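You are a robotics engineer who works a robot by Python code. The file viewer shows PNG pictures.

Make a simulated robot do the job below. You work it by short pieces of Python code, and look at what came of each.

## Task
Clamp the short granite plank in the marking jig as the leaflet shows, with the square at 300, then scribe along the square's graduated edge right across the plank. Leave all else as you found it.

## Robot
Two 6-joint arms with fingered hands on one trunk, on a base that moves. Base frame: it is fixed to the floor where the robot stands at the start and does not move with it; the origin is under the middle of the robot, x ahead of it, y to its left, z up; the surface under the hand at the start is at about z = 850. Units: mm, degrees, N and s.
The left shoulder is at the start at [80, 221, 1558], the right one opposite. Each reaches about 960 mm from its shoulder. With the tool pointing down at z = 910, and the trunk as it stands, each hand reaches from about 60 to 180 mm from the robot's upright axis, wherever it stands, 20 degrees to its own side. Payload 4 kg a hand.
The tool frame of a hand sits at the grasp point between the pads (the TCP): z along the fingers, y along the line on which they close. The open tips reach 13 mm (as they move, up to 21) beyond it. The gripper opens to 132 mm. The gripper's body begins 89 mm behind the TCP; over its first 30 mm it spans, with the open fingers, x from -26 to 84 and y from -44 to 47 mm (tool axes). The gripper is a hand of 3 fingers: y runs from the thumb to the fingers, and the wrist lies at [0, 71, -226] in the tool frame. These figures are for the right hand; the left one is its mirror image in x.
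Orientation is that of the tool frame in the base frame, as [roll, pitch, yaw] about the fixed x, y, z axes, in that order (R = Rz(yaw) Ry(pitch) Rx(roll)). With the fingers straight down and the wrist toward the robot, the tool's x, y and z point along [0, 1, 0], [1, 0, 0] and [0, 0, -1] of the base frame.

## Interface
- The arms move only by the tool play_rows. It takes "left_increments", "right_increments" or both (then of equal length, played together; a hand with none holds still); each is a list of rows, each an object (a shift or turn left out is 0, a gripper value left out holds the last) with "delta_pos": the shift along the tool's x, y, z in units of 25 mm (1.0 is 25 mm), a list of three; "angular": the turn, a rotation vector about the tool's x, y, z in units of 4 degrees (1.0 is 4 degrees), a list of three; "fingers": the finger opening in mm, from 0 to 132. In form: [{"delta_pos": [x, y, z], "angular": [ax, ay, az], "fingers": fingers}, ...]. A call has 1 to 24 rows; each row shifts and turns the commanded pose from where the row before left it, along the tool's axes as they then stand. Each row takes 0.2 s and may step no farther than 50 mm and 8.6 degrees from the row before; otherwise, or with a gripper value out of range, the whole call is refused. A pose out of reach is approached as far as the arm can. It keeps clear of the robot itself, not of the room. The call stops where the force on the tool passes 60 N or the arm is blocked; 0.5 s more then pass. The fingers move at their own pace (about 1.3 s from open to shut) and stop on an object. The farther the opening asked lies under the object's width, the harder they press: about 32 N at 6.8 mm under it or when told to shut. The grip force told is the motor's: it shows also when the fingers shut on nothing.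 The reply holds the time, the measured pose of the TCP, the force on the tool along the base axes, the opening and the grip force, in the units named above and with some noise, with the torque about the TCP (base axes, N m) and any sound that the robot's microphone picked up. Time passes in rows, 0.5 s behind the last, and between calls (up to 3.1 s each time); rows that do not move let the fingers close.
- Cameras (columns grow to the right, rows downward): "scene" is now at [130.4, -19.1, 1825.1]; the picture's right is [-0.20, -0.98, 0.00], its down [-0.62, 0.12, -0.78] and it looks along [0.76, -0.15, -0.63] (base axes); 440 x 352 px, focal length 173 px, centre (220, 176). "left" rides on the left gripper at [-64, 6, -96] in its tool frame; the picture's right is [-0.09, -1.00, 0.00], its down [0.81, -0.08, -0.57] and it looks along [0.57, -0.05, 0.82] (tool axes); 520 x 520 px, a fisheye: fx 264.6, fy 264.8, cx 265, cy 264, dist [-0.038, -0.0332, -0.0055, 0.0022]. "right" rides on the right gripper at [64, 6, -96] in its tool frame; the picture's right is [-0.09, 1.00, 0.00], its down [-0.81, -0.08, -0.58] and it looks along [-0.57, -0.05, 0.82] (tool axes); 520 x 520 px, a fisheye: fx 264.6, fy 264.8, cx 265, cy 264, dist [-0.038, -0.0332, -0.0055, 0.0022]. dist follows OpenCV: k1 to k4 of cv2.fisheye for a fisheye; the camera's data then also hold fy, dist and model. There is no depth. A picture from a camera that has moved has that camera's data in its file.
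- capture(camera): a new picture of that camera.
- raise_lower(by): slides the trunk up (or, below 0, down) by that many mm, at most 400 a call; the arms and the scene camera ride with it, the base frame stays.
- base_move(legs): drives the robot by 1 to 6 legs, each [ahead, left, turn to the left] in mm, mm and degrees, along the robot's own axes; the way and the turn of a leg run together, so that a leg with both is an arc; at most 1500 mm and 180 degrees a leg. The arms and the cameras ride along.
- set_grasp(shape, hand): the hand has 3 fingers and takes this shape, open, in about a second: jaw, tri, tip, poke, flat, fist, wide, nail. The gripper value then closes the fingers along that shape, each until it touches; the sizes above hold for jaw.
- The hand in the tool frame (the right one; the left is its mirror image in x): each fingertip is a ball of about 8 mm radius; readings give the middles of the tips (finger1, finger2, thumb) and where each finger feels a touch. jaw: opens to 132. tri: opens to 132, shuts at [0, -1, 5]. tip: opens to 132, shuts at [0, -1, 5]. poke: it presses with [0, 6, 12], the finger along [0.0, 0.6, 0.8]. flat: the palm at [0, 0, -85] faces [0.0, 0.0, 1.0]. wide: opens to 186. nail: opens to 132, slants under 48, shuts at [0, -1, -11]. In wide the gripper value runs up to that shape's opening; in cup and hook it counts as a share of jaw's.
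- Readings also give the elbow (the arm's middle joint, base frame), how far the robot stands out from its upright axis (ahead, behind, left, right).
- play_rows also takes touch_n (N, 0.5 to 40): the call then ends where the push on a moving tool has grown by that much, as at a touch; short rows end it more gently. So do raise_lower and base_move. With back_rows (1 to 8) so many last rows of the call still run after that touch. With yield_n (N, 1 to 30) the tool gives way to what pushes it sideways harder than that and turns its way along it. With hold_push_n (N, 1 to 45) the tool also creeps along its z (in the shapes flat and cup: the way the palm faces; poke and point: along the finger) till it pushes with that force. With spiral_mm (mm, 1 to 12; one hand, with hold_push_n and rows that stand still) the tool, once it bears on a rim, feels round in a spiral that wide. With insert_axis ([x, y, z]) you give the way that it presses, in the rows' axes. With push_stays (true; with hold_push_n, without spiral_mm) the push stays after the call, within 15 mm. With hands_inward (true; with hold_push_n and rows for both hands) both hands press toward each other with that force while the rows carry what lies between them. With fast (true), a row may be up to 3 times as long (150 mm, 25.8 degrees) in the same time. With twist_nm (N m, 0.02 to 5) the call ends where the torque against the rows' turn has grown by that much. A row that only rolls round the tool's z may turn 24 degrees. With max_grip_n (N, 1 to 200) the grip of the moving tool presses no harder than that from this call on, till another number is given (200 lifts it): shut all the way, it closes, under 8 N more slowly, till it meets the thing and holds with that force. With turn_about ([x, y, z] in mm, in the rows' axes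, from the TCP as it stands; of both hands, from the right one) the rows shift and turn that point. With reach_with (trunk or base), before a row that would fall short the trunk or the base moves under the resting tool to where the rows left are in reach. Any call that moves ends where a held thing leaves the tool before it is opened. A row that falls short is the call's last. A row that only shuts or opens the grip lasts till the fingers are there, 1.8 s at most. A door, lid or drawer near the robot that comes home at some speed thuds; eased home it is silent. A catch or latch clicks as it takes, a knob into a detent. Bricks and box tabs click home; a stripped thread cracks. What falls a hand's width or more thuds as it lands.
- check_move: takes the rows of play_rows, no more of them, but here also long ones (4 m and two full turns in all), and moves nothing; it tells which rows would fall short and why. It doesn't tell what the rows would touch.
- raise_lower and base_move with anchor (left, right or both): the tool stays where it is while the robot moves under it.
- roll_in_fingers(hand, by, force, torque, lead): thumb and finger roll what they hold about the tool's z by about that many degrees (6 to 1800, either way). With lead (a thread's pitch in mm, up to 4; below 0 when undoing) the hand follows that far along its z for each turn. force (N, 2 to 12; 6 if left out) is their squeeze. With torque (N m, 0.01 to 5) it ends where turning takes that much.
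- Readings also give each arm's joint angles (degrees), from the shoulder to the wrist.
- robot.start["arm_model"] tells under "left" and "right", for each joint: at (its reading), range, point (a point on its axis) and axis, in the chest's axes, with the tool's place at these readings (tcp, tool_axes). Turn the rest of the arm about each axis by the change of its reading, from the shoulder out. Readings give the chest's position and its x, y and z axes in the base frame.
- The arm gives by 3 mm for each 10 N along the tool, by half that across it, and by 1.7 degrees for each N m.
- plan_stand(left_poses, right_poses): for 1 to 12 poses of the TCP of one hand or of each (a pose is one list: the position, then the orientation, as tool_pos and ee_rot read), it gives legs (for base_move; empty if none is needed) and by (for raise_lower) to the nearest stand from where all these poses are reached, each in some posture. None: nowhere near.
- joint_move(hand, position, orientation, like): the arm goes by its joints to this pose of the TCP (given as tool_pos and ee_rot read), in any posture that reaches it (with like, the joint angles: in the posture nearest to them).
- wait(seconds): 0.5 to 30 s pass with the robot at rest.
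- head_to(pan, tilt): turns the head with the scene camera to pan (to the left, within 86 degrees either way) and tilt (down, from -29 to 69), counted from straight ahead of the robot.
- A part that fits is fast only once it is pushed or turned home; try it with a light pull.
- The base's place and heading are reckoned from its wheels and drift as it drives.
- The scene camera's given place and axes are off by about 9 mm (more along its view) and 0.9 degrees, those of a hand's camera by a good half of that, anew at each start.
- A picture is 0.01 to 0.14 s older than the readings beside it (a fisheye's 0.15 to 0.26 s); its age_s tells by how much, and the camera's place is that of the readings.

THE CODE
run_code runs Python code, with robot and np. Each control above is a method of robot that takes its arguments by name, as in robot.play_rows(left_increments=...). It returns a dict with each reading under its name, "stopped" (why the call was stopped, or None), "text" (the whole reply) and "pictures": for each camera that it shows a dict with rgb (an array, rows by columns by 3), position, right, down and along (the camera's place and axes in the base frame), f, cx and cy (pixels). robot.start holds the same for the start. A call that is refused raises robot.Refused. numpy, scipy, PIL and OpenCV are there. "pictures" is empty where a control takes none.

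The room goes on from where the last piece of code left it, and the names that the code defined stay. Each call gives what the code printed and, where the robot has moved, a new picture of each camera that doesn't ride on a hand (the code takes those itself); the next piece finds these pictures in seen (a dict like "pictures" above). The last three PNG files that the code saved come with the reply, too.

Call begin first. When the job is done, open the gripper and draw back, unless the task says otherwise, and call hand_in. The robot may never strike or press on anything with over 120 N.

Request:
begin()

```text
The code runs in /workdir/runs/start0.
time_s: 0.0
left_tool_pos: [600.2, 221.2, 941.3]
left_ee_rot: [-179.9, 0.1, 89.9]
left_force: [-0.1, 1.4, -0.3]
left_torque: [0.03, 0.0, 0.05]
left_grip_width: 132.0
left_grip_force: 0.1
left_shape: jaw
left_fingertips: [[-12.1, 73.6, 4.9], [12.0, 73.8, 5.7], [-0.5, -74.9, 3.7]]
left_joint angles: [0.0, 38.6, 0.0, 37.6, 0.0, -115.9, -0.1]
left_elbow: [342.2, 222.6, 1286.3]
right_tool_pos: [599.9, -220.7, 941.9]
right_ee_rot: [-179.9, 0.0, 89.9]
right_force: [0.1, -0.8, 0.0]
right_torque: [0.0, 0.02, -0.01]
right_grip_width: 132.0
right_grip_force: 0.0
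right_shape: jaw
right_fingertips: [[12.0, 74.1, 4.8], [-11.5, 73.9, 4.4], [-0.6, -75.4, 3.5]]
right_joint angles: [0.0, 38.8, 0.0, 37.3, 0.0, -115.9, 0.0]
right_elbow: [346.5, -222.0, 1289.8]
trunk travel left (down, up): [-811.0, 29.0]
robot x, y, heading: [-0.6, 0.7, -0.1]
stands out: [726.0, 290.0, 293.0, 293.0]
chest position: [5.2, 0.6, 1558.1]
chest axes: [[1.0, 0.0, -0.0036], [0.0, 1.0, 0.0], [0.0036, 0.0, 1.0]]
head pan, tilt: [-11.5, 38.8]
at 0 s; pictures: scene
```

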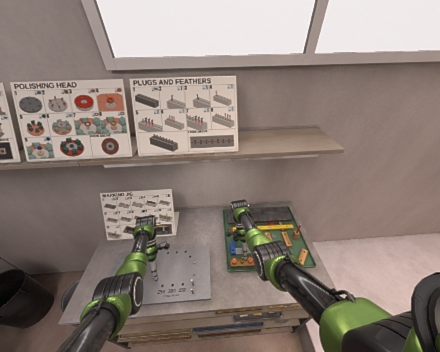

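```python
from PIL import Image
import cv2, json
print(robot.start.keys())
print(json.dumps(robot.start['arm_model'],default=str)[:3000])
def save(p,name,scale=2):
    im=Image.fromarray(p['rgb'])
    im=im.resize((im.width*scale,im.height*scale),Image.LANCZOS); im.save(name)
r=robot.capture(camera='left'); print(r.keys()); pl=r['pictures']['left']; print({k:v for k,v in pl.items() if k!='rgb'})
save(pl,'l.png')
r=robot.capture(camera='right'); pr=r['pictures']['right']; save(pr,'r.png')
save(robot.start['pictures']['scene'],'s.png',3)
```

```text
dict_keys(['stopped', 'text', 'time_s', 'left_tool_pos', 'left_ee_rot', 'left_force', 'left_torque', 'left_grip_width', 'left_grip_force', 'left_shape', 'left_fingertips', 'left_joint angles', 'left_elbow', 'right_tool_pos', 'right_ee_rot', 'right_force', 'right_torque', 'right_grip_width', 'right_grip_force', 'right_shape', 'right_fingertips', 'right_joint angles', 'right_elbow', 'trunk travel left (down, up)', 'robot x, y, heading', 'stands out', 'chest position', 'chest axes', 'head pan, tilt', 'pictures', 'arm_model'])
{"left": {"at": [-0.03, 38.62, 0.0, 37.56, -0.04, -115.94, -0.08], "range": [[-107.0, 107.0], [-66.0, 124.0], [0.0, 0.0], [2.0, 147.0], [-164.0, 164.0], [-115.0, 115.0], [-172.0, 172.0]], "point": [[74.0, 220.9, 104.0], [74.4, 220.8, 0.4], [144.9, 220.8, -87.2], [339.1, 220.7, -267.9], [436.5, 220.6, -330.6], [662.5, 220.5, -385.3], [618.0, 220.6, -439.3]], "axis": [[-0.0036, 0.0, 1.0], [-0.0006, -1.0, 0.0], [0.0, 0.0, 0.0], [-0.0006, -1.0, 0.0], [-0.9719, 0.0006, 0.2353], [-0.0008, -1.0, -0.0007], [0.6368, -0.001, 0.7711]], "slides": [false, false, false, false, false, false, false], "tcp": [593.6, 220.6, -611.5], "tool_axes": [[0.0019, 1.0, -0.0002], [1.0, -0.0019, 0.0078], [0.0078, -0.0003, -1.0]]}, "right":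 {"at": [0.0, 38.75, 0.0, 37.32, 0.0, -115.94, 0.0], "range": [[-107.0, 107.0], [-66.0, 124.0], [0.0, 0.0], [2.0, 147.0], [-164.0, 164.0], [-115.0, 115.0], [-172.0, 172.0]], "point": [[74.0, -220.8, 104.0], [74.4, -220.8, 0.4], [145.1, -220.8, -87.1], [339.7, -220.8, -267.3], [437.0, -220.8, -330.1], [662.9, -220.9, -385.3], [618.3, -220.9, -439.2]], "axis": [[0.0036, 0.0, -1.0], [-0.0001, -1.0, 0.0], [0.0, 0.0, 0.0], [-0.0001, -1.0, 0.0], [0.9715, -0.0001, -0.2371], [-0.0001, -1.0, 0.0001], [-0.6382, 0.0, -0.7699]], "slides": [false, false, false, false, false, false, false], "tcp": [593.6, -220.9, -611.3], "tool_axes": [[0.0, 1.0, 0.0], [1.0, 0.0, 0.006], [0.006, 0.0, -1.0]]}}
dict_keys(['stopped', 'text', 'taken', 'pictures'])
{'position': array([ 604.6,  157.5, 1039.8]), 'right': array([-0.9959, -0.0905, -0.0012]), 'down': array([-0.0747,  0.8143,  0.5755]), 'along': array([-0.0511,  0.5732, -0.8178]), 'f': 264.6, 'cx': 265.0, 'cy': 264.0, 'fy': 264.8, 'dist': array([-0.038 , -0.0332, -0.0055,  0.0022]), 'model': 'fisheye', 'age_s': 0.159}
at 0 s; pictures: l.png, r.png, s.png
```

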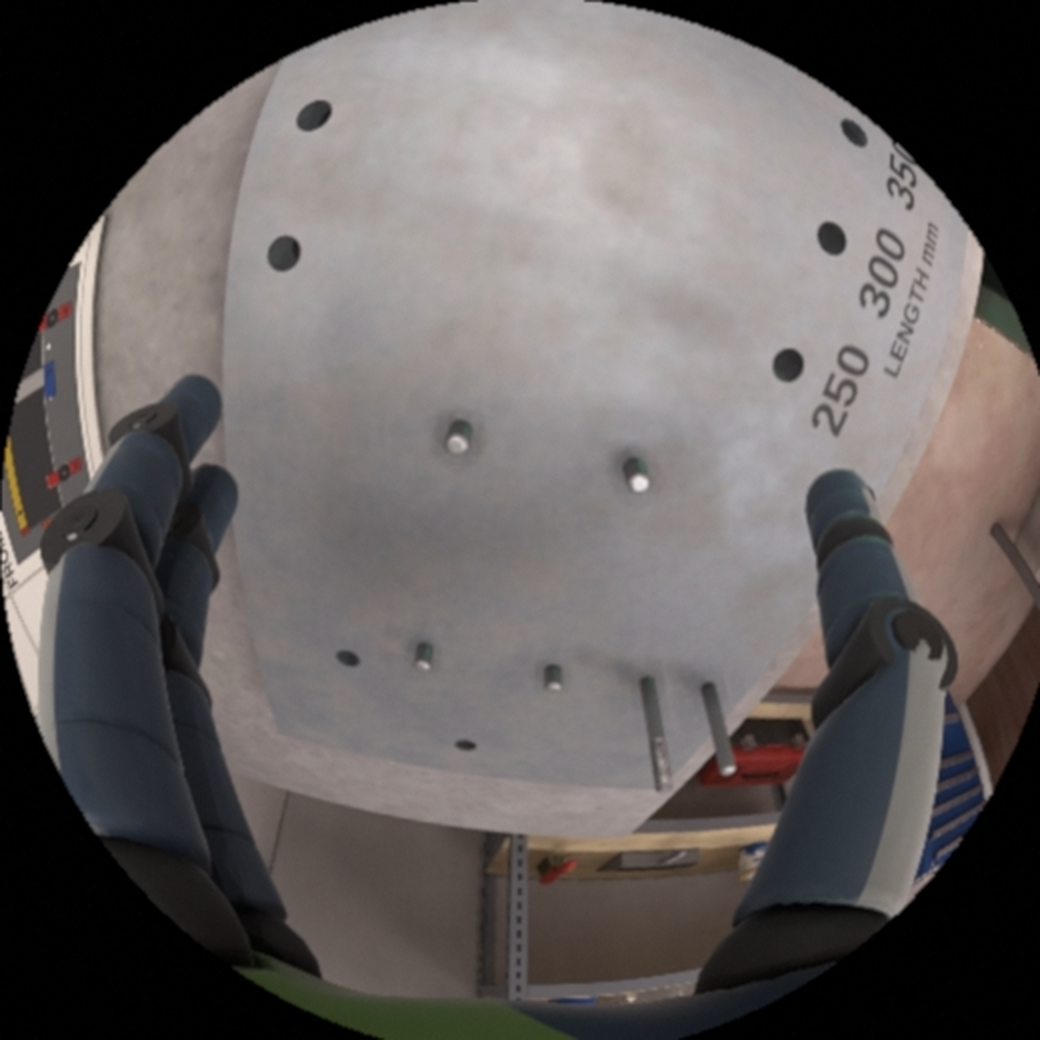

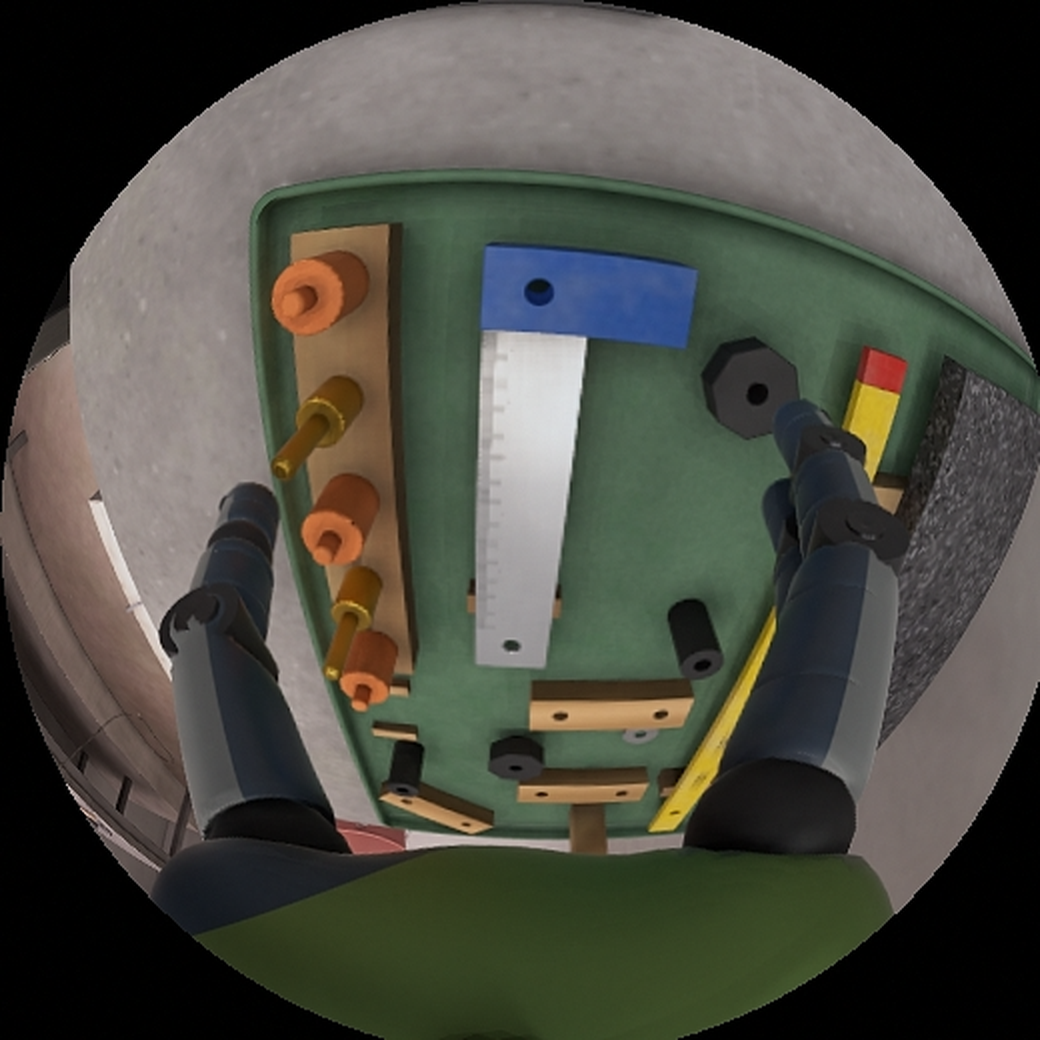

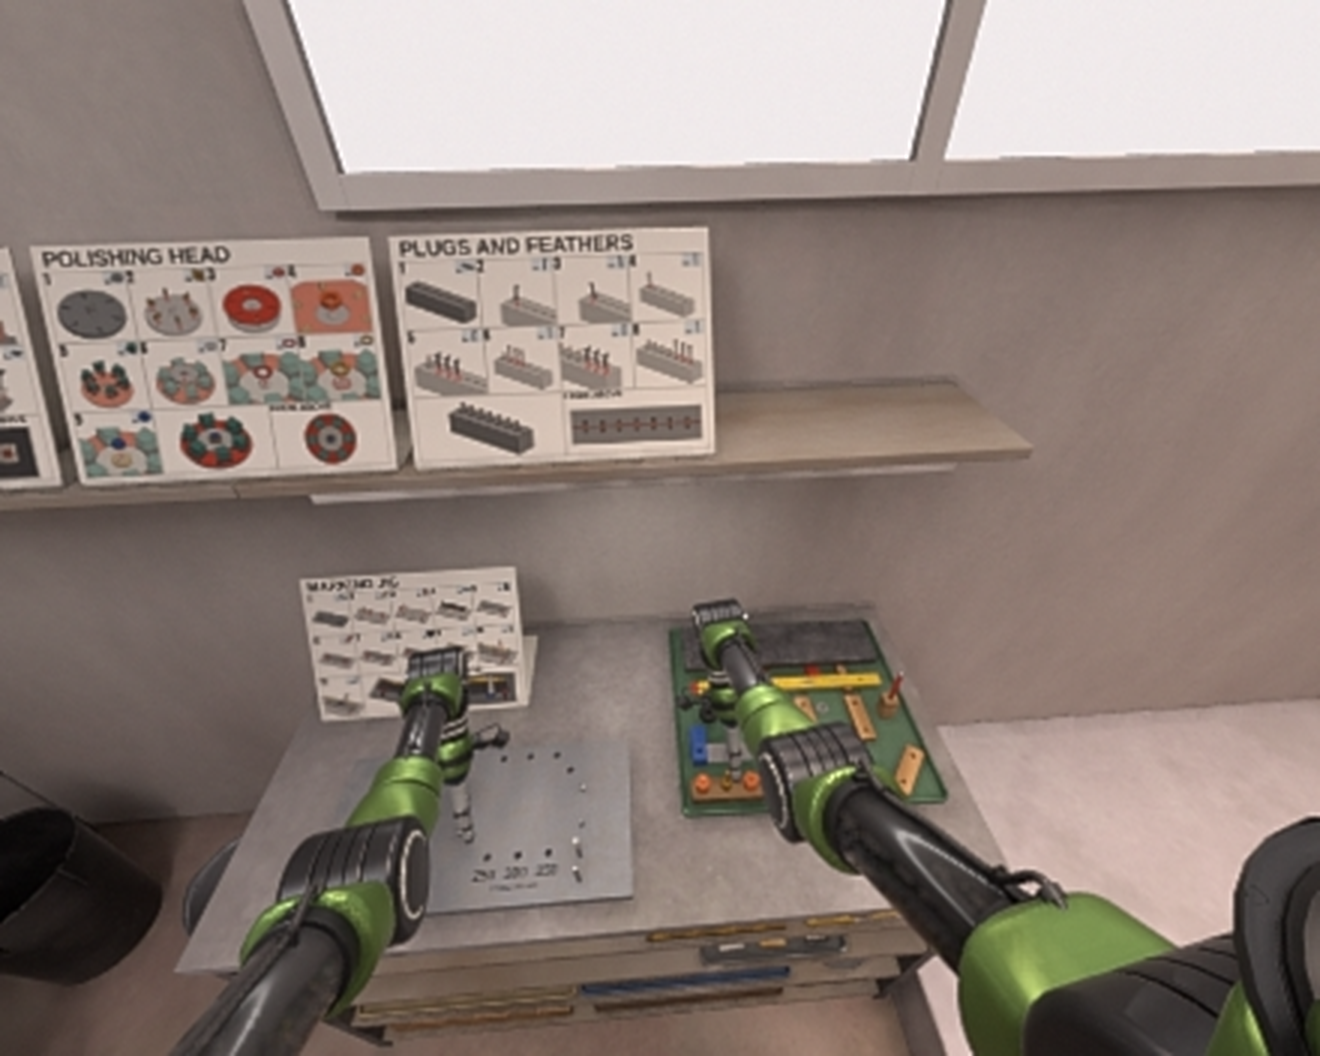

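```python
from scipy.spatial.transform import Rotation as Rot
from scipy.optimize import least_squares
np.set_printoptions(precision=2,suppress=True,linewidth=160)
S=dict(robot.start)
def upd(r):
    global S
    for k,v in r.items():
        if k not in('pictures',): S[k]=v
    return r
def Rm(rpy): return Rot.from_euler('xyz',rpy,degrees=True).as_matrix()
def rpy(R): return Rot.from_matrix(R).as_euler('xyz',degrees=True)
def pose(h): return np.array(S[h+'_tool_pos'],float),Rm(S[h+'_ee_rot'])
def Rz(a): return Rot.from_euler('z',a,degrees=True).as_matrix()
def Ry(a): return Rot.from_euler('y',a,degrees=True).as_matrix()
def Rx(a): return Rot.from_euler('x',a,degrees=True).as_matrix()
def down(yaw): return Rm([180,0,yaw])   # yaw = heading of tool x
def ray(p,u,v):
    if p.get('model')=='fisheye':
        x=(u-p['cx'])/p['f']; y=(v-p['cy'])/p['fy']; rd=np.hypot(x,y); th=rd; k=p['dist']
        for i in range(30):
            f=th*(1+k[0]*th**2+k[1]*th**4+k[2]*th**6+k[3]*th**8)-rd
            df=1+3*k[0]*th**2+5*k[1]*th**4+7*k[2]*th**6+9*k[3]*th**8
            th-=f/df
        s=np.sin(th)/max(rd,1e-9); d=np.array([x*s,y*s,np.cos(th)])
    else:
        d=np.array([(u-p['cx'])/p['f'],(v-p['cy'])/p['f'],1.])
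    d=d[0]*np.array(p['right'])+d[1]*np.array(p['down'])+d[2]*np.array(p['along'])
    return d/np.linalg.norm(d)
def onz(p,u,v,z):
    d=ray(p,u,v); o=np.array(p['position']); return o+d*(z-o[2])/d[2]
def proj(p,X):
    X=np.asarray(X,float)-np.array(p['position'])
    x=X@np.array(p['right']); y=X@np.array(p['down']); z=X@np.array(p['along'])
    if p.get('model')=='fisheye':
        r=np.hypot(x,y); th=np.arctan2(r,z); k=p['dist']
        td=th*(1+k[0]*th**2+k[1]*th**4+k[2]*th**6+k[3]*th**8)
        td=np.where(th>1.4,10,td)
        s=td/np.maximum(r,1e-9)
        return np.stack([p['cx']+p['f']*x*s,p['cy']+p['fy']*y*s],-1)
    return np.stack([p['cx']+p['f']*x/z,p['cy']+p['f']*y/z],-1)
def tri(obs):
    A=np.zeros((3,3));b=np.zeros(3)
    for p,u,v in obs:
        d=ray(p,u,v);M=np.eye(3)-np.outer(d,d);A+=M;b+=M@np.array(p['position'])
    X=np.linalg.solve(A,b)
    return X,[np.round(proj(p,X)-np.array([u,v]),1) for p,u,v in obs]
ps=robot.start['pictures']['scene']
for n,(u,v) in dict(lbl=(320,721),lbr=(528,707),jig_fr=(632,898),jig_br=(629,738),tray_fl=(684,815),tray_fr=(947,802),tray_bl=(670,630),tray_br=(872,618),tab_fl=(175,970),tab_br=(872,605),tab_r=(1000,870)).items():
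    print(n,onz(ps,u/3,v/3,850))
for x in (850,880,900,930,960):
    for (u,v) in [(300,578),(517,567)]:
        d=ray(ps,u/3,v/3);o=ps['position'];print(x,o+d*(x-o[0])/d[0])
print('shelf')
for x in (800,850,900,950):
    for (u,v) in [(1030,452),(400,478)]:
        d=ray(ps,u/3,v/3);o=ps['position'];print(x,o+d*(x-o[0])/d[0])
```

```text
lbl [834.43 545.9  850.  ]
lbr [782.73 129.48 850.  ]
jig_fr [405.74 -30.31 850.  ]
jig_br [672.88 -66.91 850.  ]
tray_fl [ 510.42 -140.24  850.  ]
tray_fr [ 437.78 -610.9   850.  ]
tray_bl [ 925.15 -205.42  850.  ]
tray_br [ 863.71 -699.73  850.  ]
tab_fl [450.06 634.39 850.  ]
tab_br [ 903.06 -721.58  850.  ]
tab_r [ 324.1  -629.69  850.  ]
850 [ 850.    439.54 1221.71]
850 [ 850.     96.64 1182.61]
880 [ 880.    458.66 1196.55]
880 [ 880.    101.46 1155.82]
900 [ 900.    471.41 1179.78]
900 [ 900.    104.68 1137.97]
930 [ 930.    490.53 1154.62]
930 [ 930.    109.5  1111.18]
960 [ 960.    509.65 1129.47]
960 [ 960.    114.33 1084.4 ]
shelf
800 [ 800.   -839.24 1339.69]
800 [ 800.    215.91 1421.47]
850 [ 850.   -900.48 1303.44]
850 [ 850.    233.46 1391.33]
900 [ 900.   -961.72 1267.19]
900 [ 900.    251.01 1361.19]
950 [  950.   -1022.96  1230.95]
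950 [ 950.    268.56 1331.05]
at 0 s; pictures: none, as the robot has not moved
```

```python
AM=robot.start['arm_model']
def fk(h,q,chest=None,full=False):
    m=AM[h]; R=np.eye(3); t=np.zeros(3); pts=[]
    for i in range(7):
        a=np.array(m['axis'][i]); 
        pts.append(R@np.array(m['point'][i])+t)
        if np.linalg.norm(a)<.5: continue
        a=a/np.linalg.norm(a); Ri=Rot.from_rotvec(a*np.radians(q[i]-m['at'][i])).as_matrix(); p=np.array(m['point'][i])
        t=t+R@(p-Ri@p); R=R@Ri
    P=R@np.array(m['tcp'])+t; T=R@np.array(m['tool_axes']).T
    cp=np.array(S['chest position']) if chest is None else np.array(chest); C=np.array(S['chest axes']).T
    if full: return C@P+cp,C@T,[C@p+cp for p in pts]
    return C@P+cp,C@T
IDX=[0,1,3,4,5,6]
def ik(h,P,R,q0=None,chest=None):
    q0=np.array(S[h+'_joint angles'] if q0 is None else q0,float); rg=np.array(AM[h]['range'])[IDX]; rg=rg+np.array([-1,1])
    def f(x):
        q=np.zeros(7);q[IDX]=x;p,T=fk(h,q,chest)
        return np.r_[p-P,200*Rot.from_matrix(T@R.T).as_rotvec()]
    s=least_squares(f,np.clip(q0[IDX],rg[:,0]+.01,rg[:,1]-.01),bounds=(rg[:,0],rg[:,1]),max_nfev=60)
    q=np.zeros(7);q[IDX]=s.x
    return q,np.linalg.norm(s.fun)
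def ikall(h,P,R,chest=None):
    out=[]
    for j5,j6,j7 in [(0,-60,0),(90,-60,90),(-90,-60,-90),(90,60,-90),(-90,60,90),(0,60,0),(90,-60,-90),(-90,-60,90),(90,60,90),(-90,60,-90)]:
        q,e=ik(h,P,R,[0,40,0,60,j5,j6,j7],chest)
        if e<2 and not any(np.abs(q-o).max()<3 for o in out): out.append(q)
    return out
def mkrows(P0,R0,P1,R1,step=40,astep=7,fingers=None,nmin=1):
    rv=Rot.from_matrix(R0.T@R1).as_rotvec(degrees=True); d=np.array(P1,float)-P0
    n=int(max(nmin,np.ceil(np.linalg.norm(d)/step),np.ceil(np.linalg.norm(rv)/astep)))
    rows=[];R=R0.copy();dR=Rot.from_rotvec(rv/n,degrees=True).as_matrix()
    for i in range(n):
        row={'delta_pos':list(map(float,R.T@d/n/25)),'angular':list(map(float,rv/n/4))}
        if fingers is not None: row['fingers']=float(fingers)
        rows.append(row);R=R@dR
    return rows
def brief(h,r=None):
    print(h,'t',S['time_s'],'pos',S[h+'_tool_pos'],'rot',S[h+'_ee_rot'],'F',S[h+'_force'],'T',S[h+'_torque'],'w',S[h+'_grip_width'],'gf',S[h+'_grip_force'],'q',S[h+'_joint angles'],'stop',S.get('stopped'))
def extra(r):
    known=set(robot.start.keys())
    for l in r['text'].split('\n'):
        if l.split(':')[0] not in known: print('   >',l)
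def play(h,rows,quiet=False,**kw):
    r=upd(robot.play_rows(**{h+'_increments':rows},**kw))
    if not quiet: brief(h)
    extra(r)
    return r
def chk(h,P,R):
    P0,R0=pose(h); rows=mkrows(P0,R0,P,R,step=100,astep=15)
    r=robot.check_move(**{h+'_increments':rows}); print(r['text'])
def go(h,P=None,R=None,step=40,astep=7,fingers=None,quiet=False,nmin=1,**kw):
    P0,R0=pose(h)
    if P is None:P=P0
    if R is None:R=R0
    rows=mkrows(P0,R0,P,R,step,astep,fingers,nmin)
    for i in range(0,len(rows),24):
        r=play(h,rows[i:i+24],quiet=quiet,**kw)
        if r['stopped']: break
    return r
PICS={}
def cap(c,name=None,scale=2,sv=True):
    p=robot.capture(camera=c)['pictures'][c]
    if c!='scene': p['tool']=pose(c); p['hand']=c
    if name: PICS[name]=p
    if sv: save(p,(name or c)+'.png',scale)
    return p
def rect(p,C,ex,ey,w,h,res=1.0,name=None):
    # plane view: centre C, right ex, up ey
    xs=(np.arange(int(w/res))+.5)*res-w/2; ys=h/2-(np.arange(int(h/res))+.5)*res
    X=np.array(C,float)+xs[None,:,None]*np.array(ex)+ys[:,None,None]*np.array(ey)
    uv=proj(p,X).astype(np.float32)
    im=cv2.remap(p['rgb'],uv[...,0],uv[...,1],cv2.INTER_CUBIC)
    if name: Image.fromarray(im).save(name)
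    return im
print(fk('left',S['left_joint angles']))
CAMT={'left':np.array([-64,6,-96.]),'right':np.array([64,6,-96.])}
for yaw,tilt in [(-7,20),(-7,35),(173,80)]:
    R=Rz(yaw)@Ry(-tilt)@down(0) if yaw<90 else Rz(yaw-180)@Ry(-tilt)@down(180)
    cam=np.array([640,350,1120]);P=cam-R@CAMT['left']
    print(yaw,tilt,P,R@np.array([.57,-.05,.82]),ikall('left',P,R)); chk('left',P,R)
```

```text
(array([596.78, 221.27, 944.41]), array([[ 0.  ,  1.  ,  0.01],
       [ 1.  , -0.  , -0.  ],
       [-0.  ,  0.01, -1.  ]]))
-7 20 [ 733.01  344.62 1051.68] [ 0.82 -0.05 -0.58] [array([  6.27,  31.35,   0.  ,  65.96, -36.46, -72.09, -92.35]), array([  6.28,  31.38,   0.  ,  65.95, 143.55,  72.09,  87.64])]
every row is in reach
left fingertips at the last pose, as now bent (base frame): [[713.0, 272.0, 1046.0], [735.0, 269.0, 1054.0], [742.0, 418.0, 1051.0]]
-7 35 [ 747.42  342.86 1078.07] [ 0.94 -0.06 -0.34] [array([  7.2 ,  24.85,   0.  ,  76.3 , -35.28, -63.18, -85.85]), array([  7.2 ,  24.87,   0.  ,  76.3 , 144.74,  63.2 ,  94.13])]
every row is in reach
left fingertips at the last pose, as now bent (base frame): [[729.0, 269.0, 1070.0], [749.0, 267.0, 1084.0], [757.0, 416.0, 1078.0]]
173 80 [ 722.07  333.88 1040.3 ] [ 0.7  -0.14 -0.7 ] [array([ 25.97,  20.06,   0.  ,  52.36,  87.51, -71.93,  -9.59]), array([ 25.98,  20.1 ,   0.  ,  52.27, -92.47,  71.94, 170.35])]
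every row is in reach
left fingertips at the last pose, as now bent (base frame): [[736.0, 406.0, 1054.0], [732.0, 406.0, 1031.0], [715.0, 258.0, 1042.0]]
at 0 s; pictures: scene
```

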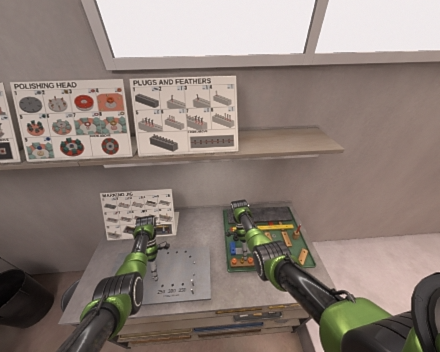

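```python
P,R=pose('left')
go('left',P+[0,0,100])
R=Rz(-7)@Ry(-32)@down(0); cam=np.array([610,360,1110]);P=cam-R@CAMT['left']
go('left',P,R)
robot.wait(seconds=0.5)
p=cap('left','lf0')
Image.open('lf0.png').rotate(180).save('lf0.png')
```

```text
left t 0.7 pos [600.1, 220.9, 942.2] rot [-179.8, 0.1, 89.9] F [0.6, -0.3, -0.1] T [0.0, 0.0, 0.0] w 132.0 gf 0.0 q [0.0, 39.0, 0.0, 37.0, -0.1, -115.8, -0.1] stop None
   > left hand out of reach, approached as far as the arm can: row 1 (row 1: joint 5 at its end (1 is at the shoulder); short by 32.0 mm and 0.0 degrees)
   > left joints allow a turn about the tool's z of: [170.0, -170.0]
left t 1.4 pos [605.8, 224.2, 946.3] rot [179.3, -0.8, 86.8] F [0.4, 0.0, -0.4] T [0.02, 0.04, -0.04] w 132.0 gf 0.2 q [-0.3, 38.9, 0.0, 37.8, -2.8, -115.8, -2.9] stop None
   > left hand out of reach, approached as far as the arm can: row 1 (row 1: joint 5 at its end (1 is at the shoulder); short by 7.0 mm and 3.0 degrees)
   > left joints allow a turn about the tool's z of: [170.0, -170.0]
at 2 s; pictures: scene, lf0.png
```

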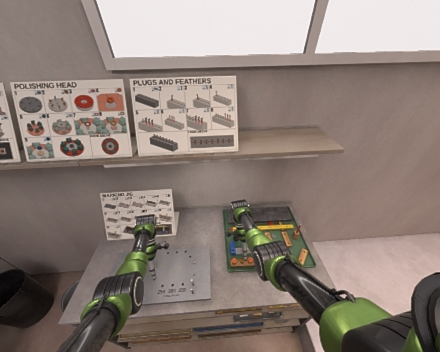

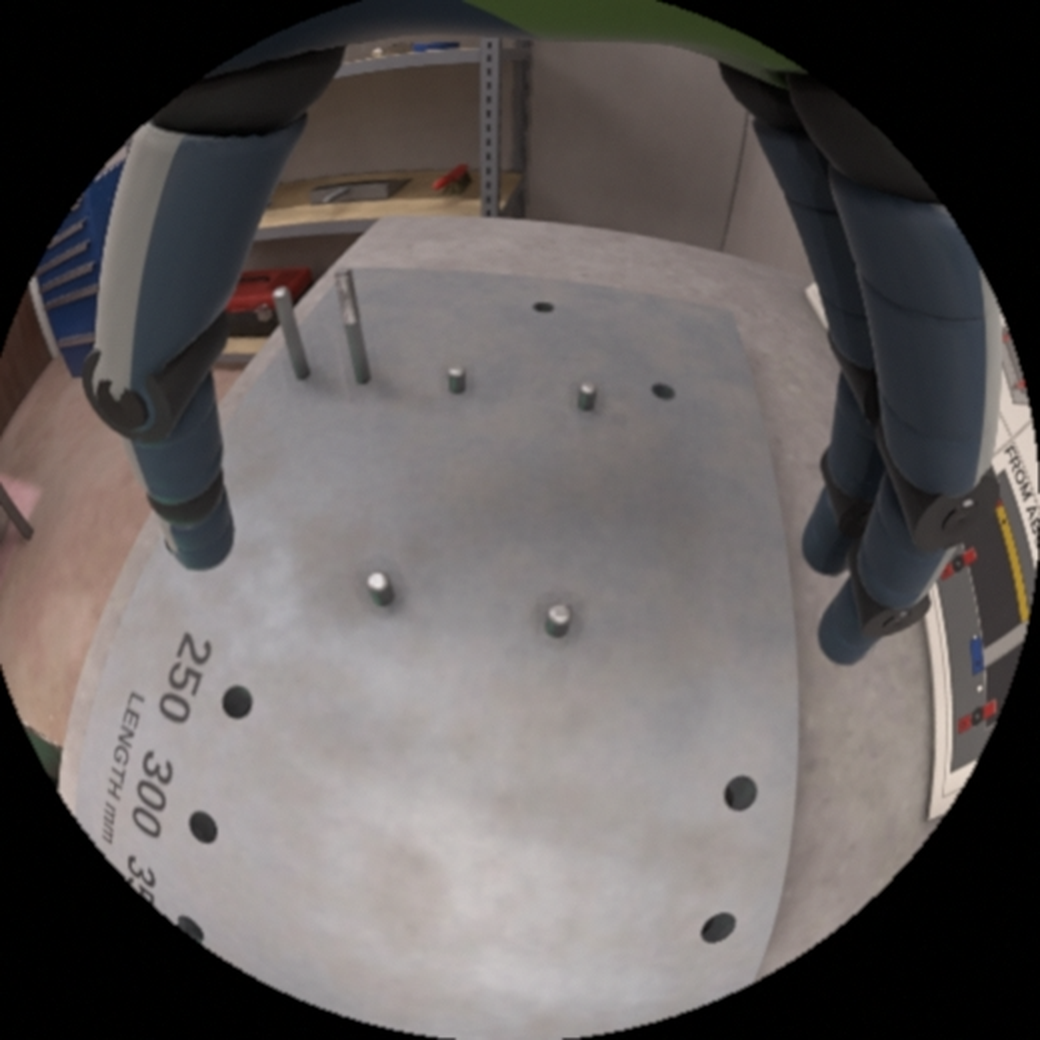

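```python
def go(h,P=None,R=None,step=40,astep=7,fingers=None,quiet=False,nmin=1,**kw):
    P0,R0=pose(h)
    if P is None:P=P0
    if R is None:R=R0
    rows=mkrows(P0,R0,P,R,step,astep,fingers,nmin)
    for i in range(0,len(rows),24):
        r=play(h,rows[i:i+24],quiet=quiet,**kw)
        if 'out of reach' in r['text']: raise RuntimeError('short')
        if r['stopped']:
            if 'touch_n' not in kw and 'twist_nm' not in kw: raise RuntimeError('stopped: '+str(r['stopped']))
            break
    return r
P,R=pose('left')
go('left',P+[10,0,90],Ry(-25)@R)
R=Rz(-7)@Ry(-32)@down(0); cam=np.array([610,360,1110]);P=cam-R@CAMT['left']
go('left',P,R)
robot.wait(seconds=0.5)
p=cap('left','lf0')
Image.open('lf0.png').rotate(180).save('lf0.png')
```

```text
left t 2.6 pos [607.2, 225.2, 947.7] rot [178.9, -0.8, 86.7] F [0.8, 0.0, -0.7] T [0.03, 0.0, 0.0] w 132.0 gf 0.1 q [-0.2, 38.4, 0.0, 39.1, -2.7, -116.1, -3.0] stop None
   > left hand out of reach, approached as far as the arm can: row 1 (row 1: joint 5 at its end (1 is at the shoulder); short by 23.0 mm and 6.0 degrees)
   > left joints allow a turn about the tool's z of: [170.0, -170.0]
Traceback (most recent call last):
  File "code5", line 15, in <module>
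    go('left',P+[10,0,90],Ry(-25)@R)
    ~~^^^^^^^^^^^^^^^^^^^^^^^^^^^^^^
  File "code5", line 9, in go
    if 'out of reach' in r['text']: raise RuntimeError('short')
                                    ^^^^^^^^^^^^^^^^^^^^^^^^^^^
RuntimeError: short
at 3 s; pictures: scene
```

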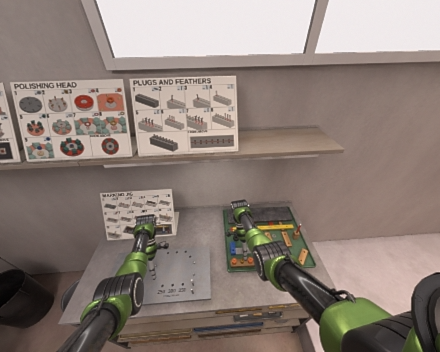

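```python
def jpath(h,q1,n=10):
    q0=np.array(S[h+'_joint angles'])
    for t in np.linspace(0,1,n):
        p,T,pts=fk(h,q0+(q1-q0)*t,full=True); print(np.round(p),np.round(T[:,2],2),'wrist',np.round(pts[5]),'elbow',np.round(pts[3]))
R=Rz(-7)@Ry(-32)@down(0); cam=np.array([610,360,1110]);P=cam-R@CAMT['left']
qs=ikall('left',P,R);print(qs)
jpath('left',qs[0])
```

```text
[array([  8.52,  21.24,   0.  ,  80.31, -34.29, -65.07, -89.26]), array([  8.52,  21.26,   0.  ,  80.31, 145.73,  65.08,  90.72])]
[603. 226. 950.] [ 0.02  0.01 -1.  ] wrist [ 668.  219. 1177.] elbow [ 342.  221. 1288.]
[630. 235. 950.] [ 0.15 -0.04 -0.99] wrist [ 663.  229. 1184.] elbow [ 333.  225. 1279.]
[654. 244. 955.] [ 0.27 -0.08 -0.96] wrist [ 658.  239. 1191.] elbow [ 324.  229. 1271.]
[675. 255. 963.] [ 0.35 -0.12 -0.93] wrist [ 651.  248. 1199.] elbow [ 314.  233. 1263.]
[691. 267. 975.] [ 0.42 -0.15 -0.9 ] wrist [ 643.  258. 1207.] elbow [ 304.  236. 1256.]
[703. 281. 990.] [ 0.46 -0.17 -0.87] wrist [ 634.  266. 1215.] elbow [ 293.  239. 1248.]
[ 711.  296. 1005.] [ 0.49 -0.18 -0.85] wrist [ 624.  275. 1224.] elbow [ 282.  241. 1241.]
[ 715.  313. 1023.] [ 0.51 -0.16 -0.85] wrist [ 613.  283. 1234.] elbow [ 271.  244. 1235.]
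[ 717.  332. 1042.] [ 0.52 -0.13 -0.85] wrist [ 601.  291. 1244.] elbow [ 260.  245. 1228.]
[ 715.  353. 1063.] [ 0.53 -0.06 -0.85] wrist [ 588.  298. 1254.] elbow [ 249.  247. 1223.]
at 3 s; pictures: none, as the robot has not moved
```

```python
def jm(h,P,R,like=None):
    kw={} if like is None else {'like':[float(x) for x in like]}
    r=upd(robot.joint_move(hand=h,position=[float(x) for x in P],orientation=[float(x) for x in rpy(R)],**kw)); brief(h); extra(r); return r
jm('left',P,R,qs[0])
upd(robot.wait(seconds=0.5))
p=cap('left','lf0')
Image.open('lf0.png').rotate(180).save('lf0.png')
```

```text
left t 5.7 pos [714.8, 353.6, 1063.4] rot [-180.0, -32.0, -7.0] F [0.7, 0.9, 0.2] T [0.02, -0.01, 0.02] w 132.0 gf 0.1 q [8.6, 20.6, 0.0, 81.6, -34.2, -65.5, -89.5] stop None
at 6 s; pictures: scene, lf0.png
```

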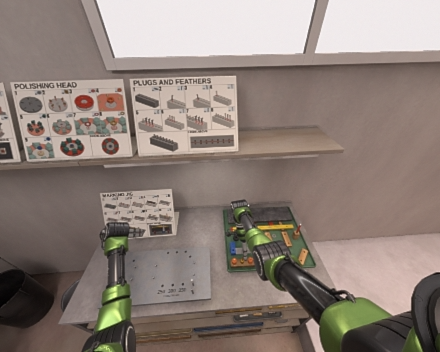

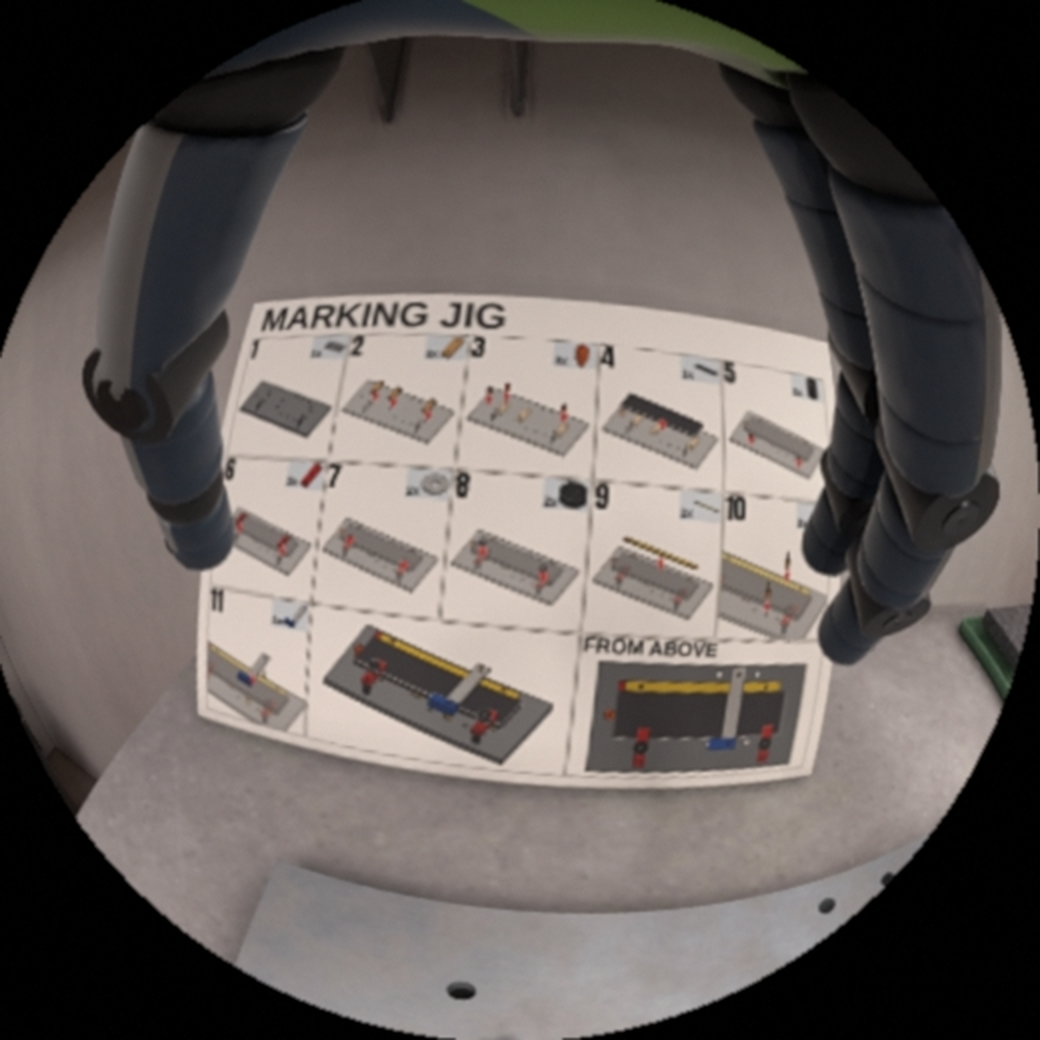

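```python
def raw(x,y,s=2,rot=False):
    if rot: x=520*s-x;y=520*s-y
    return x/s-.5,y/s-.5
p=PICS['lf0']
LC={}
for n,a,b in [('TL',(254,302),(300,578)),('TR',(828,342),(517,567)),('BR',(812,778),(528,707)),('BL',(196,715),(320,721))]:
    X,e=tri([(p,*raw(*a,rot=True)),(ps,*raw(*b,s=3))]);LC[n]=X;print(n,X,e)
print(onz(p,*raw(812,778,rot=True),852),onz(p,*raw(196,715,rot=True),852))
Lex=LC['TR']+LC['BR']-LC['TL']-LC['BL'];Ley=LC['TR']-LC['BR']+LC['TL']-LC['BL'];print(np.linalg.norm(Lex)/2,np.linalg.norm(Ley)/2)
Lex/=np.linalg.norm(Lex);Ley-=Lex*(Lex@Ley);Ley/=np.linalg.norm(Ley);Ln=np.cross(Lex,Ley);L0=sum(LC.values())/4
print(L0,Lex,Ley,Ln)
_=rect(p,L0,Lex,Ley,440,320,0.33,'leaf.png')
```

```text
TL [ 982.9   530.42 1113.77] [array([-2.8, -0.2]), array([-0.9,  0.2])]
TR [ 933.94  112.85 1113.22] [array([-0.4, -0.5]), array([-0.1, -0.1])]
BR [781.97 132.32 849.69] [array([0.1, 2.8]), array([0. , 0.7])]
BL [807.66 530.66 886.67] [array([-2.4,  2.1]), array([-0.6,  0.7])]
[775.39 136.48 852.  ] [833.24 559.31 852.  ]
410.0848425622833 295.03200717059616
[876.62 326.56 990.84] [-0.09 -0.99 -0.05] [ 0.55 -0.09  0.83] [-0.83  0.05  0.56]
at 6 s; pictures: leaf.png
```

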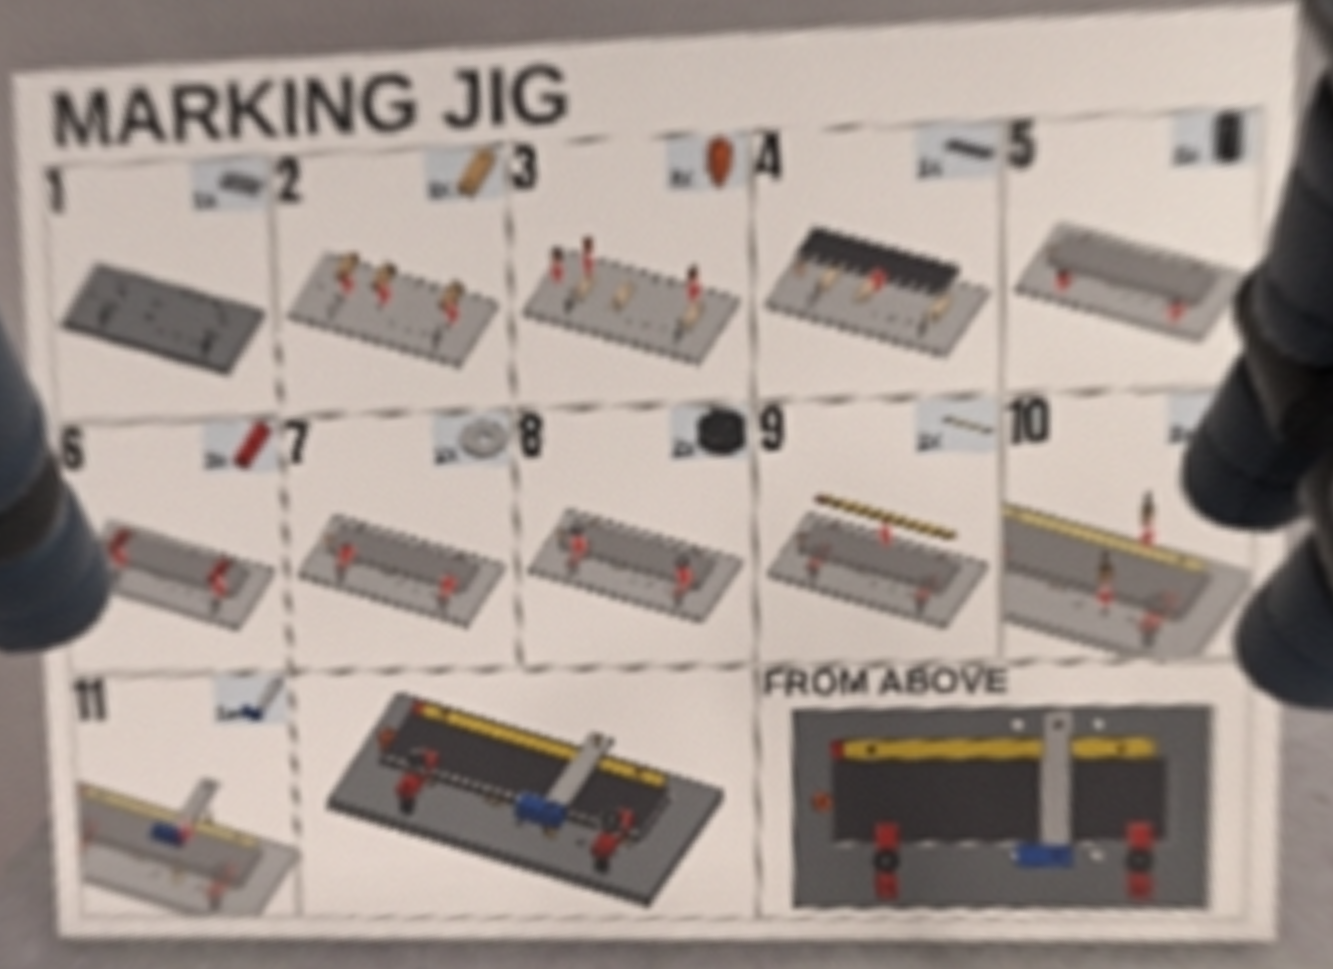

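```python
obsL=[('TL',(254,302),(300,578)),('TR',(828,342),(517,567)),('BR',(812,778),(528,707)),('BL',(196,715),(320,721))]
sg={'TL':(-1,1),'TR':(1,1),'BR':(1,-1),'BL':(-1,-1)}
def lf(x):
    ex=Rz(x[3])@np.array([0,-1,0.]);ey=Rz(x[3])@np.array([np.sin(np.radians(x[4])),0,np.cos(np.radians(x[4]))]);return x[:3],ex,ey
def f(x):
    C,ex,ey=lf(x);res=[]
    for n,a,b in obsL:
        X=C+sg[n][0]*x[5]/2*ex+sg[n][1]*x[6]/2*ey
        res+=list(proj(p,X)-raw(*a,rot=True))+list(.5*(proj(ps,X)-raw(*b,s=3)))
    res.append((C[2]-ey[2]*x[6]/2-853)*.3)
    return res
s=least_squares(f,[876,326,990,-7,30,420,297]);print(s.x,np.round(s.fun,1))
L0,Lex,Ley=lf(s.x);Ln=np.cross(Lex,Ley);print(Ln)
def leafpose(h,a,b,dist=150,tilt=15):
    R=Rz(-7)@Ry(-tilt)@down(0 if h=='left' else 180)
    cam=L0+a*Lex+b*Ley+dist*Ln
    return cam-R@CAMT[h],R
for a,b in [(-130,70),(0,70),(130,70),(-130,-10),(130,-80),(-130,-80)]:
    P,R=leafpose('left',a,b,150,10);print(P,(P-L0)@Ln,ikall('left',P,R)[:1])
```

```text
[881.87 337.14 983.38  -7.74  31.   425.55 305.11] [-0.2 -0.3 -1.  -0.2 -0.1  0.2 -0.3  0.1  0.   0.2 -0.4  0.8 -0.1 -0.  -1.   0.5 -0.1]
[-0.85  0.12  0.52]
[ 887.53  474.66 1037.21] 38.787306322311196 []
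[ 870.03  345.84 1037.21] 38.78730632231122 []
[ 852.54  217.02 1037.21] 38.78730632231124 []
[846.7  480.2  968.64] 38.78730632231121 []
[775.98 227.42 908.64] 38.78730632231125 []
[810.97 485.05 908.64] 38.78730632231121 []
at 6 s; pictures: none, as the robot has not moved
```

```python
def leafpose(h,a,b,dist=150,tilt=94):
    R=Rz(-7.7)@Ry(-tilt)@down(180 if h=='left' else 0)
    cam=L0+a*Lex+b*Ley+dist*Ln
    return cam-R@CAMT[h],R
for dz in (0,-150):
  ch=np.array(S['chest position'])+[0,0,dz]
  for a,b in [(-130,70),(0,70),(130,70),(-130,-10),(130,-70),(-130,-70)]:
    P,R=leafpose('left',a,b,160,90);print(dz,P,(P-L0)@Ln,ikall('left',P,R,ch)[:1])
for y in (-300,-500):
  for x in (600,750):
    R=Rz(-7.7)@Ry(-35)@down(0);P=np.array([x,y,1130])-R@CAMT['right'];print(P,ikall('right',P,R))
```

```text
0 [ 893.53  460.76 1061.79] 44.746118892888965 []
0 [ 876.04  331.94 1061.79] 44.746118892888994 []
0 [ 858.54  203.12 1061.79] 44.746118892889015 []
0 [852.7  466.3  993.22] 44.74611889288898 []
0 [787.08 212.83 941.79] 44.74611889288906 []
0 [822.08 470.46 941.79] 44.746118892889 []
-150 [ 893.53  460.76 1061.79] 44.746118892888965 []
-150 [ 876.04  331.94 1061.79] 44.746118892888994 [array([ 19.87,  45.38,   0.  ,  32.29,  95.01, -68.1 , -13.28])]
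-150 [ 858.54  203.12 1061.79] 44.746118892889015 [array([  8.23,  31.9 ,   0.  ,  56.39,  91.13, -55.94,  -2.04])]
-150 [852.7  466.3  993.22] 44.74611889288898 []
-150 [787.08 212.83 941.79] 44.74611889288906 [array([ 10.5 ,  24.07,   0.  ,  48.33, 100.59, -59.83, -20.44])]
-150 [822.08 470.46 941.79] 44.746118892889 []
[ 603.42 -294.41 1014.65] [array([ 18.21,   3.84,   0.  ,  94.59,  46.89, -77.35,  64.55]), array([  18.21,    3.86,    0.  ,   94.54, -133.1 ,   77.33, -115.47])]
[ 753.42 -294.41 1014.65] [array([ 13.33,  28.15,   0.  ,  60.44,  47.85, -67.09,  60.43]), array([  13.33,   28.18,    0.  ,   60.36, -132.13,   67.07, -119.61])]
[ 603.42 -494.41 1014.65] [array([ 40.24,  19.81,   0.  ,  73.34,  51.1 , -90.59,  46.17]), array([  40.24,   19.83,    0.  ,   73.27, -128.89,   90.56, -133.87])]
[ 753.42 -494.41 1014.65] []
at 6 s; pictures: none, as the robot has not moved
```

```python
R=Rz(-7.7)@Ry(-35)@down(0);P=np.array([640,-330,1170])-R@CAMT['right'];qs=ikall('right',P,R);print(qs)
jpath('right',qs[0],6)
jm('right',P,R,qs[0]);upd(robot.wait(seconds=0.5))
p=cap('right','tr0')
EX=Rz(-7.7)@np.array([0,-1,0.]);EY=Rz(-7.7)@np.array([1,0,0.])
_=rect(p,[680,-420,855],EX,EY,600,520,0.5,'tr0r.png')
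```

```text
[array([ 20.22,  11.64,   0.  ,  91.47,  46.89, -81.99,  66.64]), array([  20.23,   11.66,    0.  ,   91.41, -133.1 ,   81.97, -113.38])]
[ 596. -220.  945.] [ 0. -0. -1.] wrist [ 666. -220. 1170.] elbow [ 344. -220. 1290.]
[ 626. -241.  943.] [ 0.19 -0.01 -0.98] wrist [ 648. -260. 1178.] elbow [ 317. -237. 1266.]
[ 647. -265.  955.] [ 0.34 -0.04 -0.94] wrist [ 622. -297. 1188.] elbow [ 286. -249. 1245.]
[ 656. -289.  979.] [ 0.45 -0.08 -0.89] wrist [ 589. -330. 1202.] elbow [ 254. -258. 1226.]
[ 655. -310. 1013.] [ 0.51 -0.09 -0.85] wrist [ 550. -357. 1219.] elbow [ 220. -261. 1211.]
[ 643. -324. 1055.] [ 0.57 -0.08 -0.82] wrist [ 506. -377. 1239.] elbow [ 185. -259. 1199.]
right t 9.2 pos [642.4, -324.7, 1055.3] rot [-179.8, -35.1, -8.0] F [0.5, -0.5, -0.2] T [-0.01, 0.03, 0.0] w 132.1 gf 0.1 q [20.3, 10.9, 0.0, 92.7, 47.0, -82.1, 67.0] stop None
at 10 s; pictures: scene, tr0.png, tr0r.png
```

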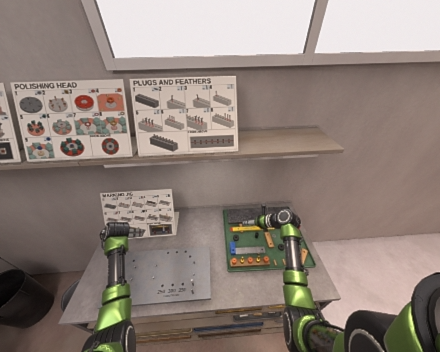

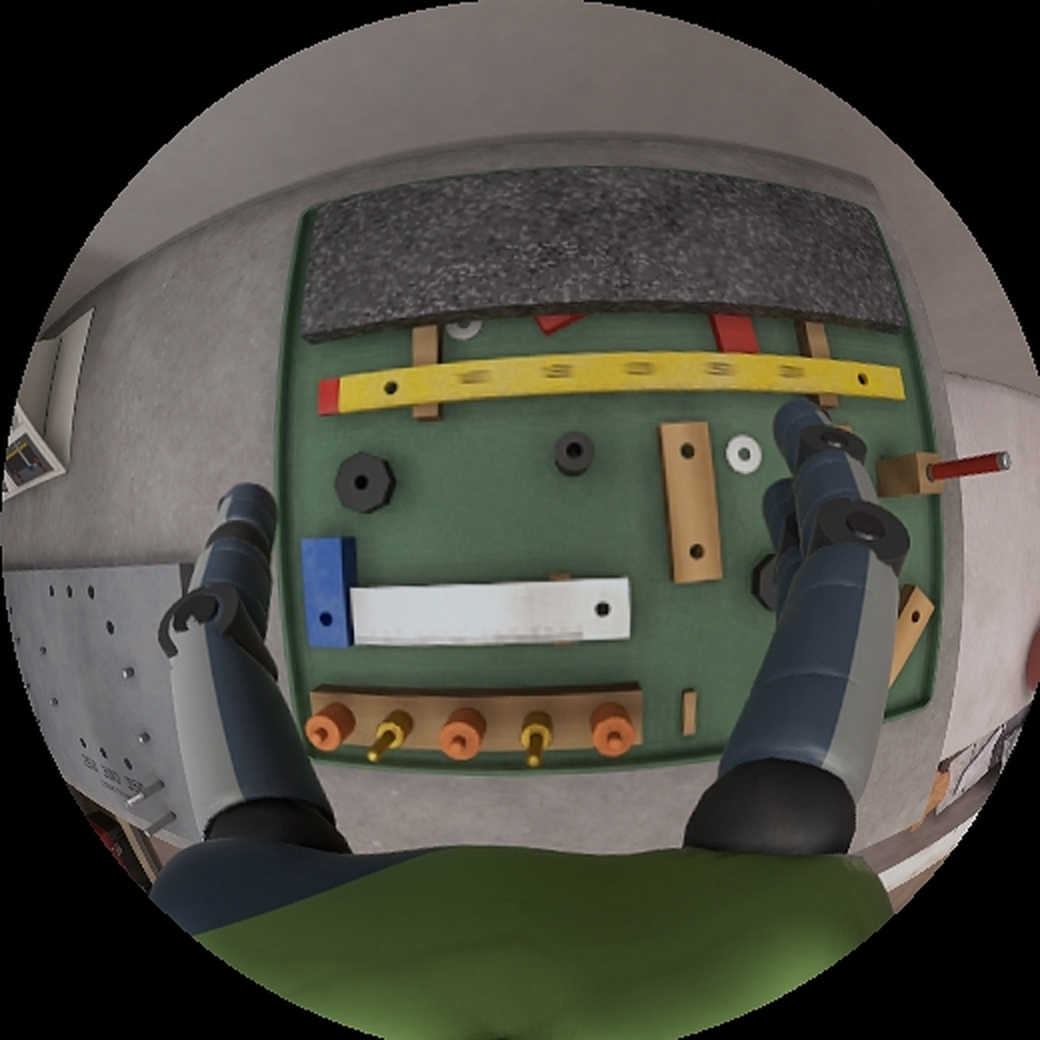

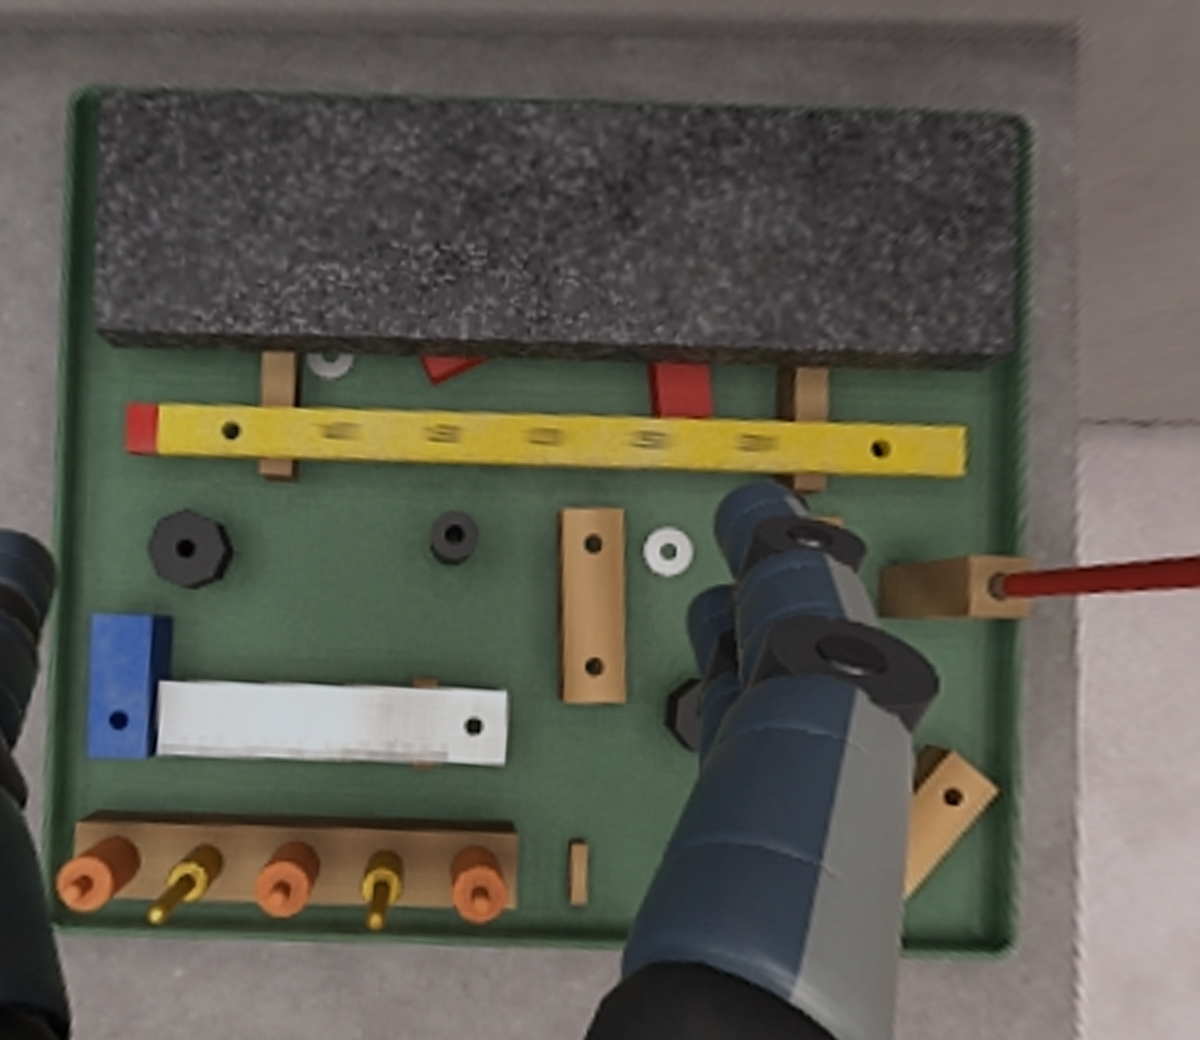

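```python
ims=[]
for pan,tilt in [(0,69),(70,35),(-70,35)]:
    upd(robot.head_to(pan=pan,tilt=tilt)); p=cap('scene','sc%d'%pan,3)
upd(robot.head_to(pan=-8,tilt=50))
```

```text
at 17 s; pictures: scene, sc0.png, sc70.png, sc-70.png
```

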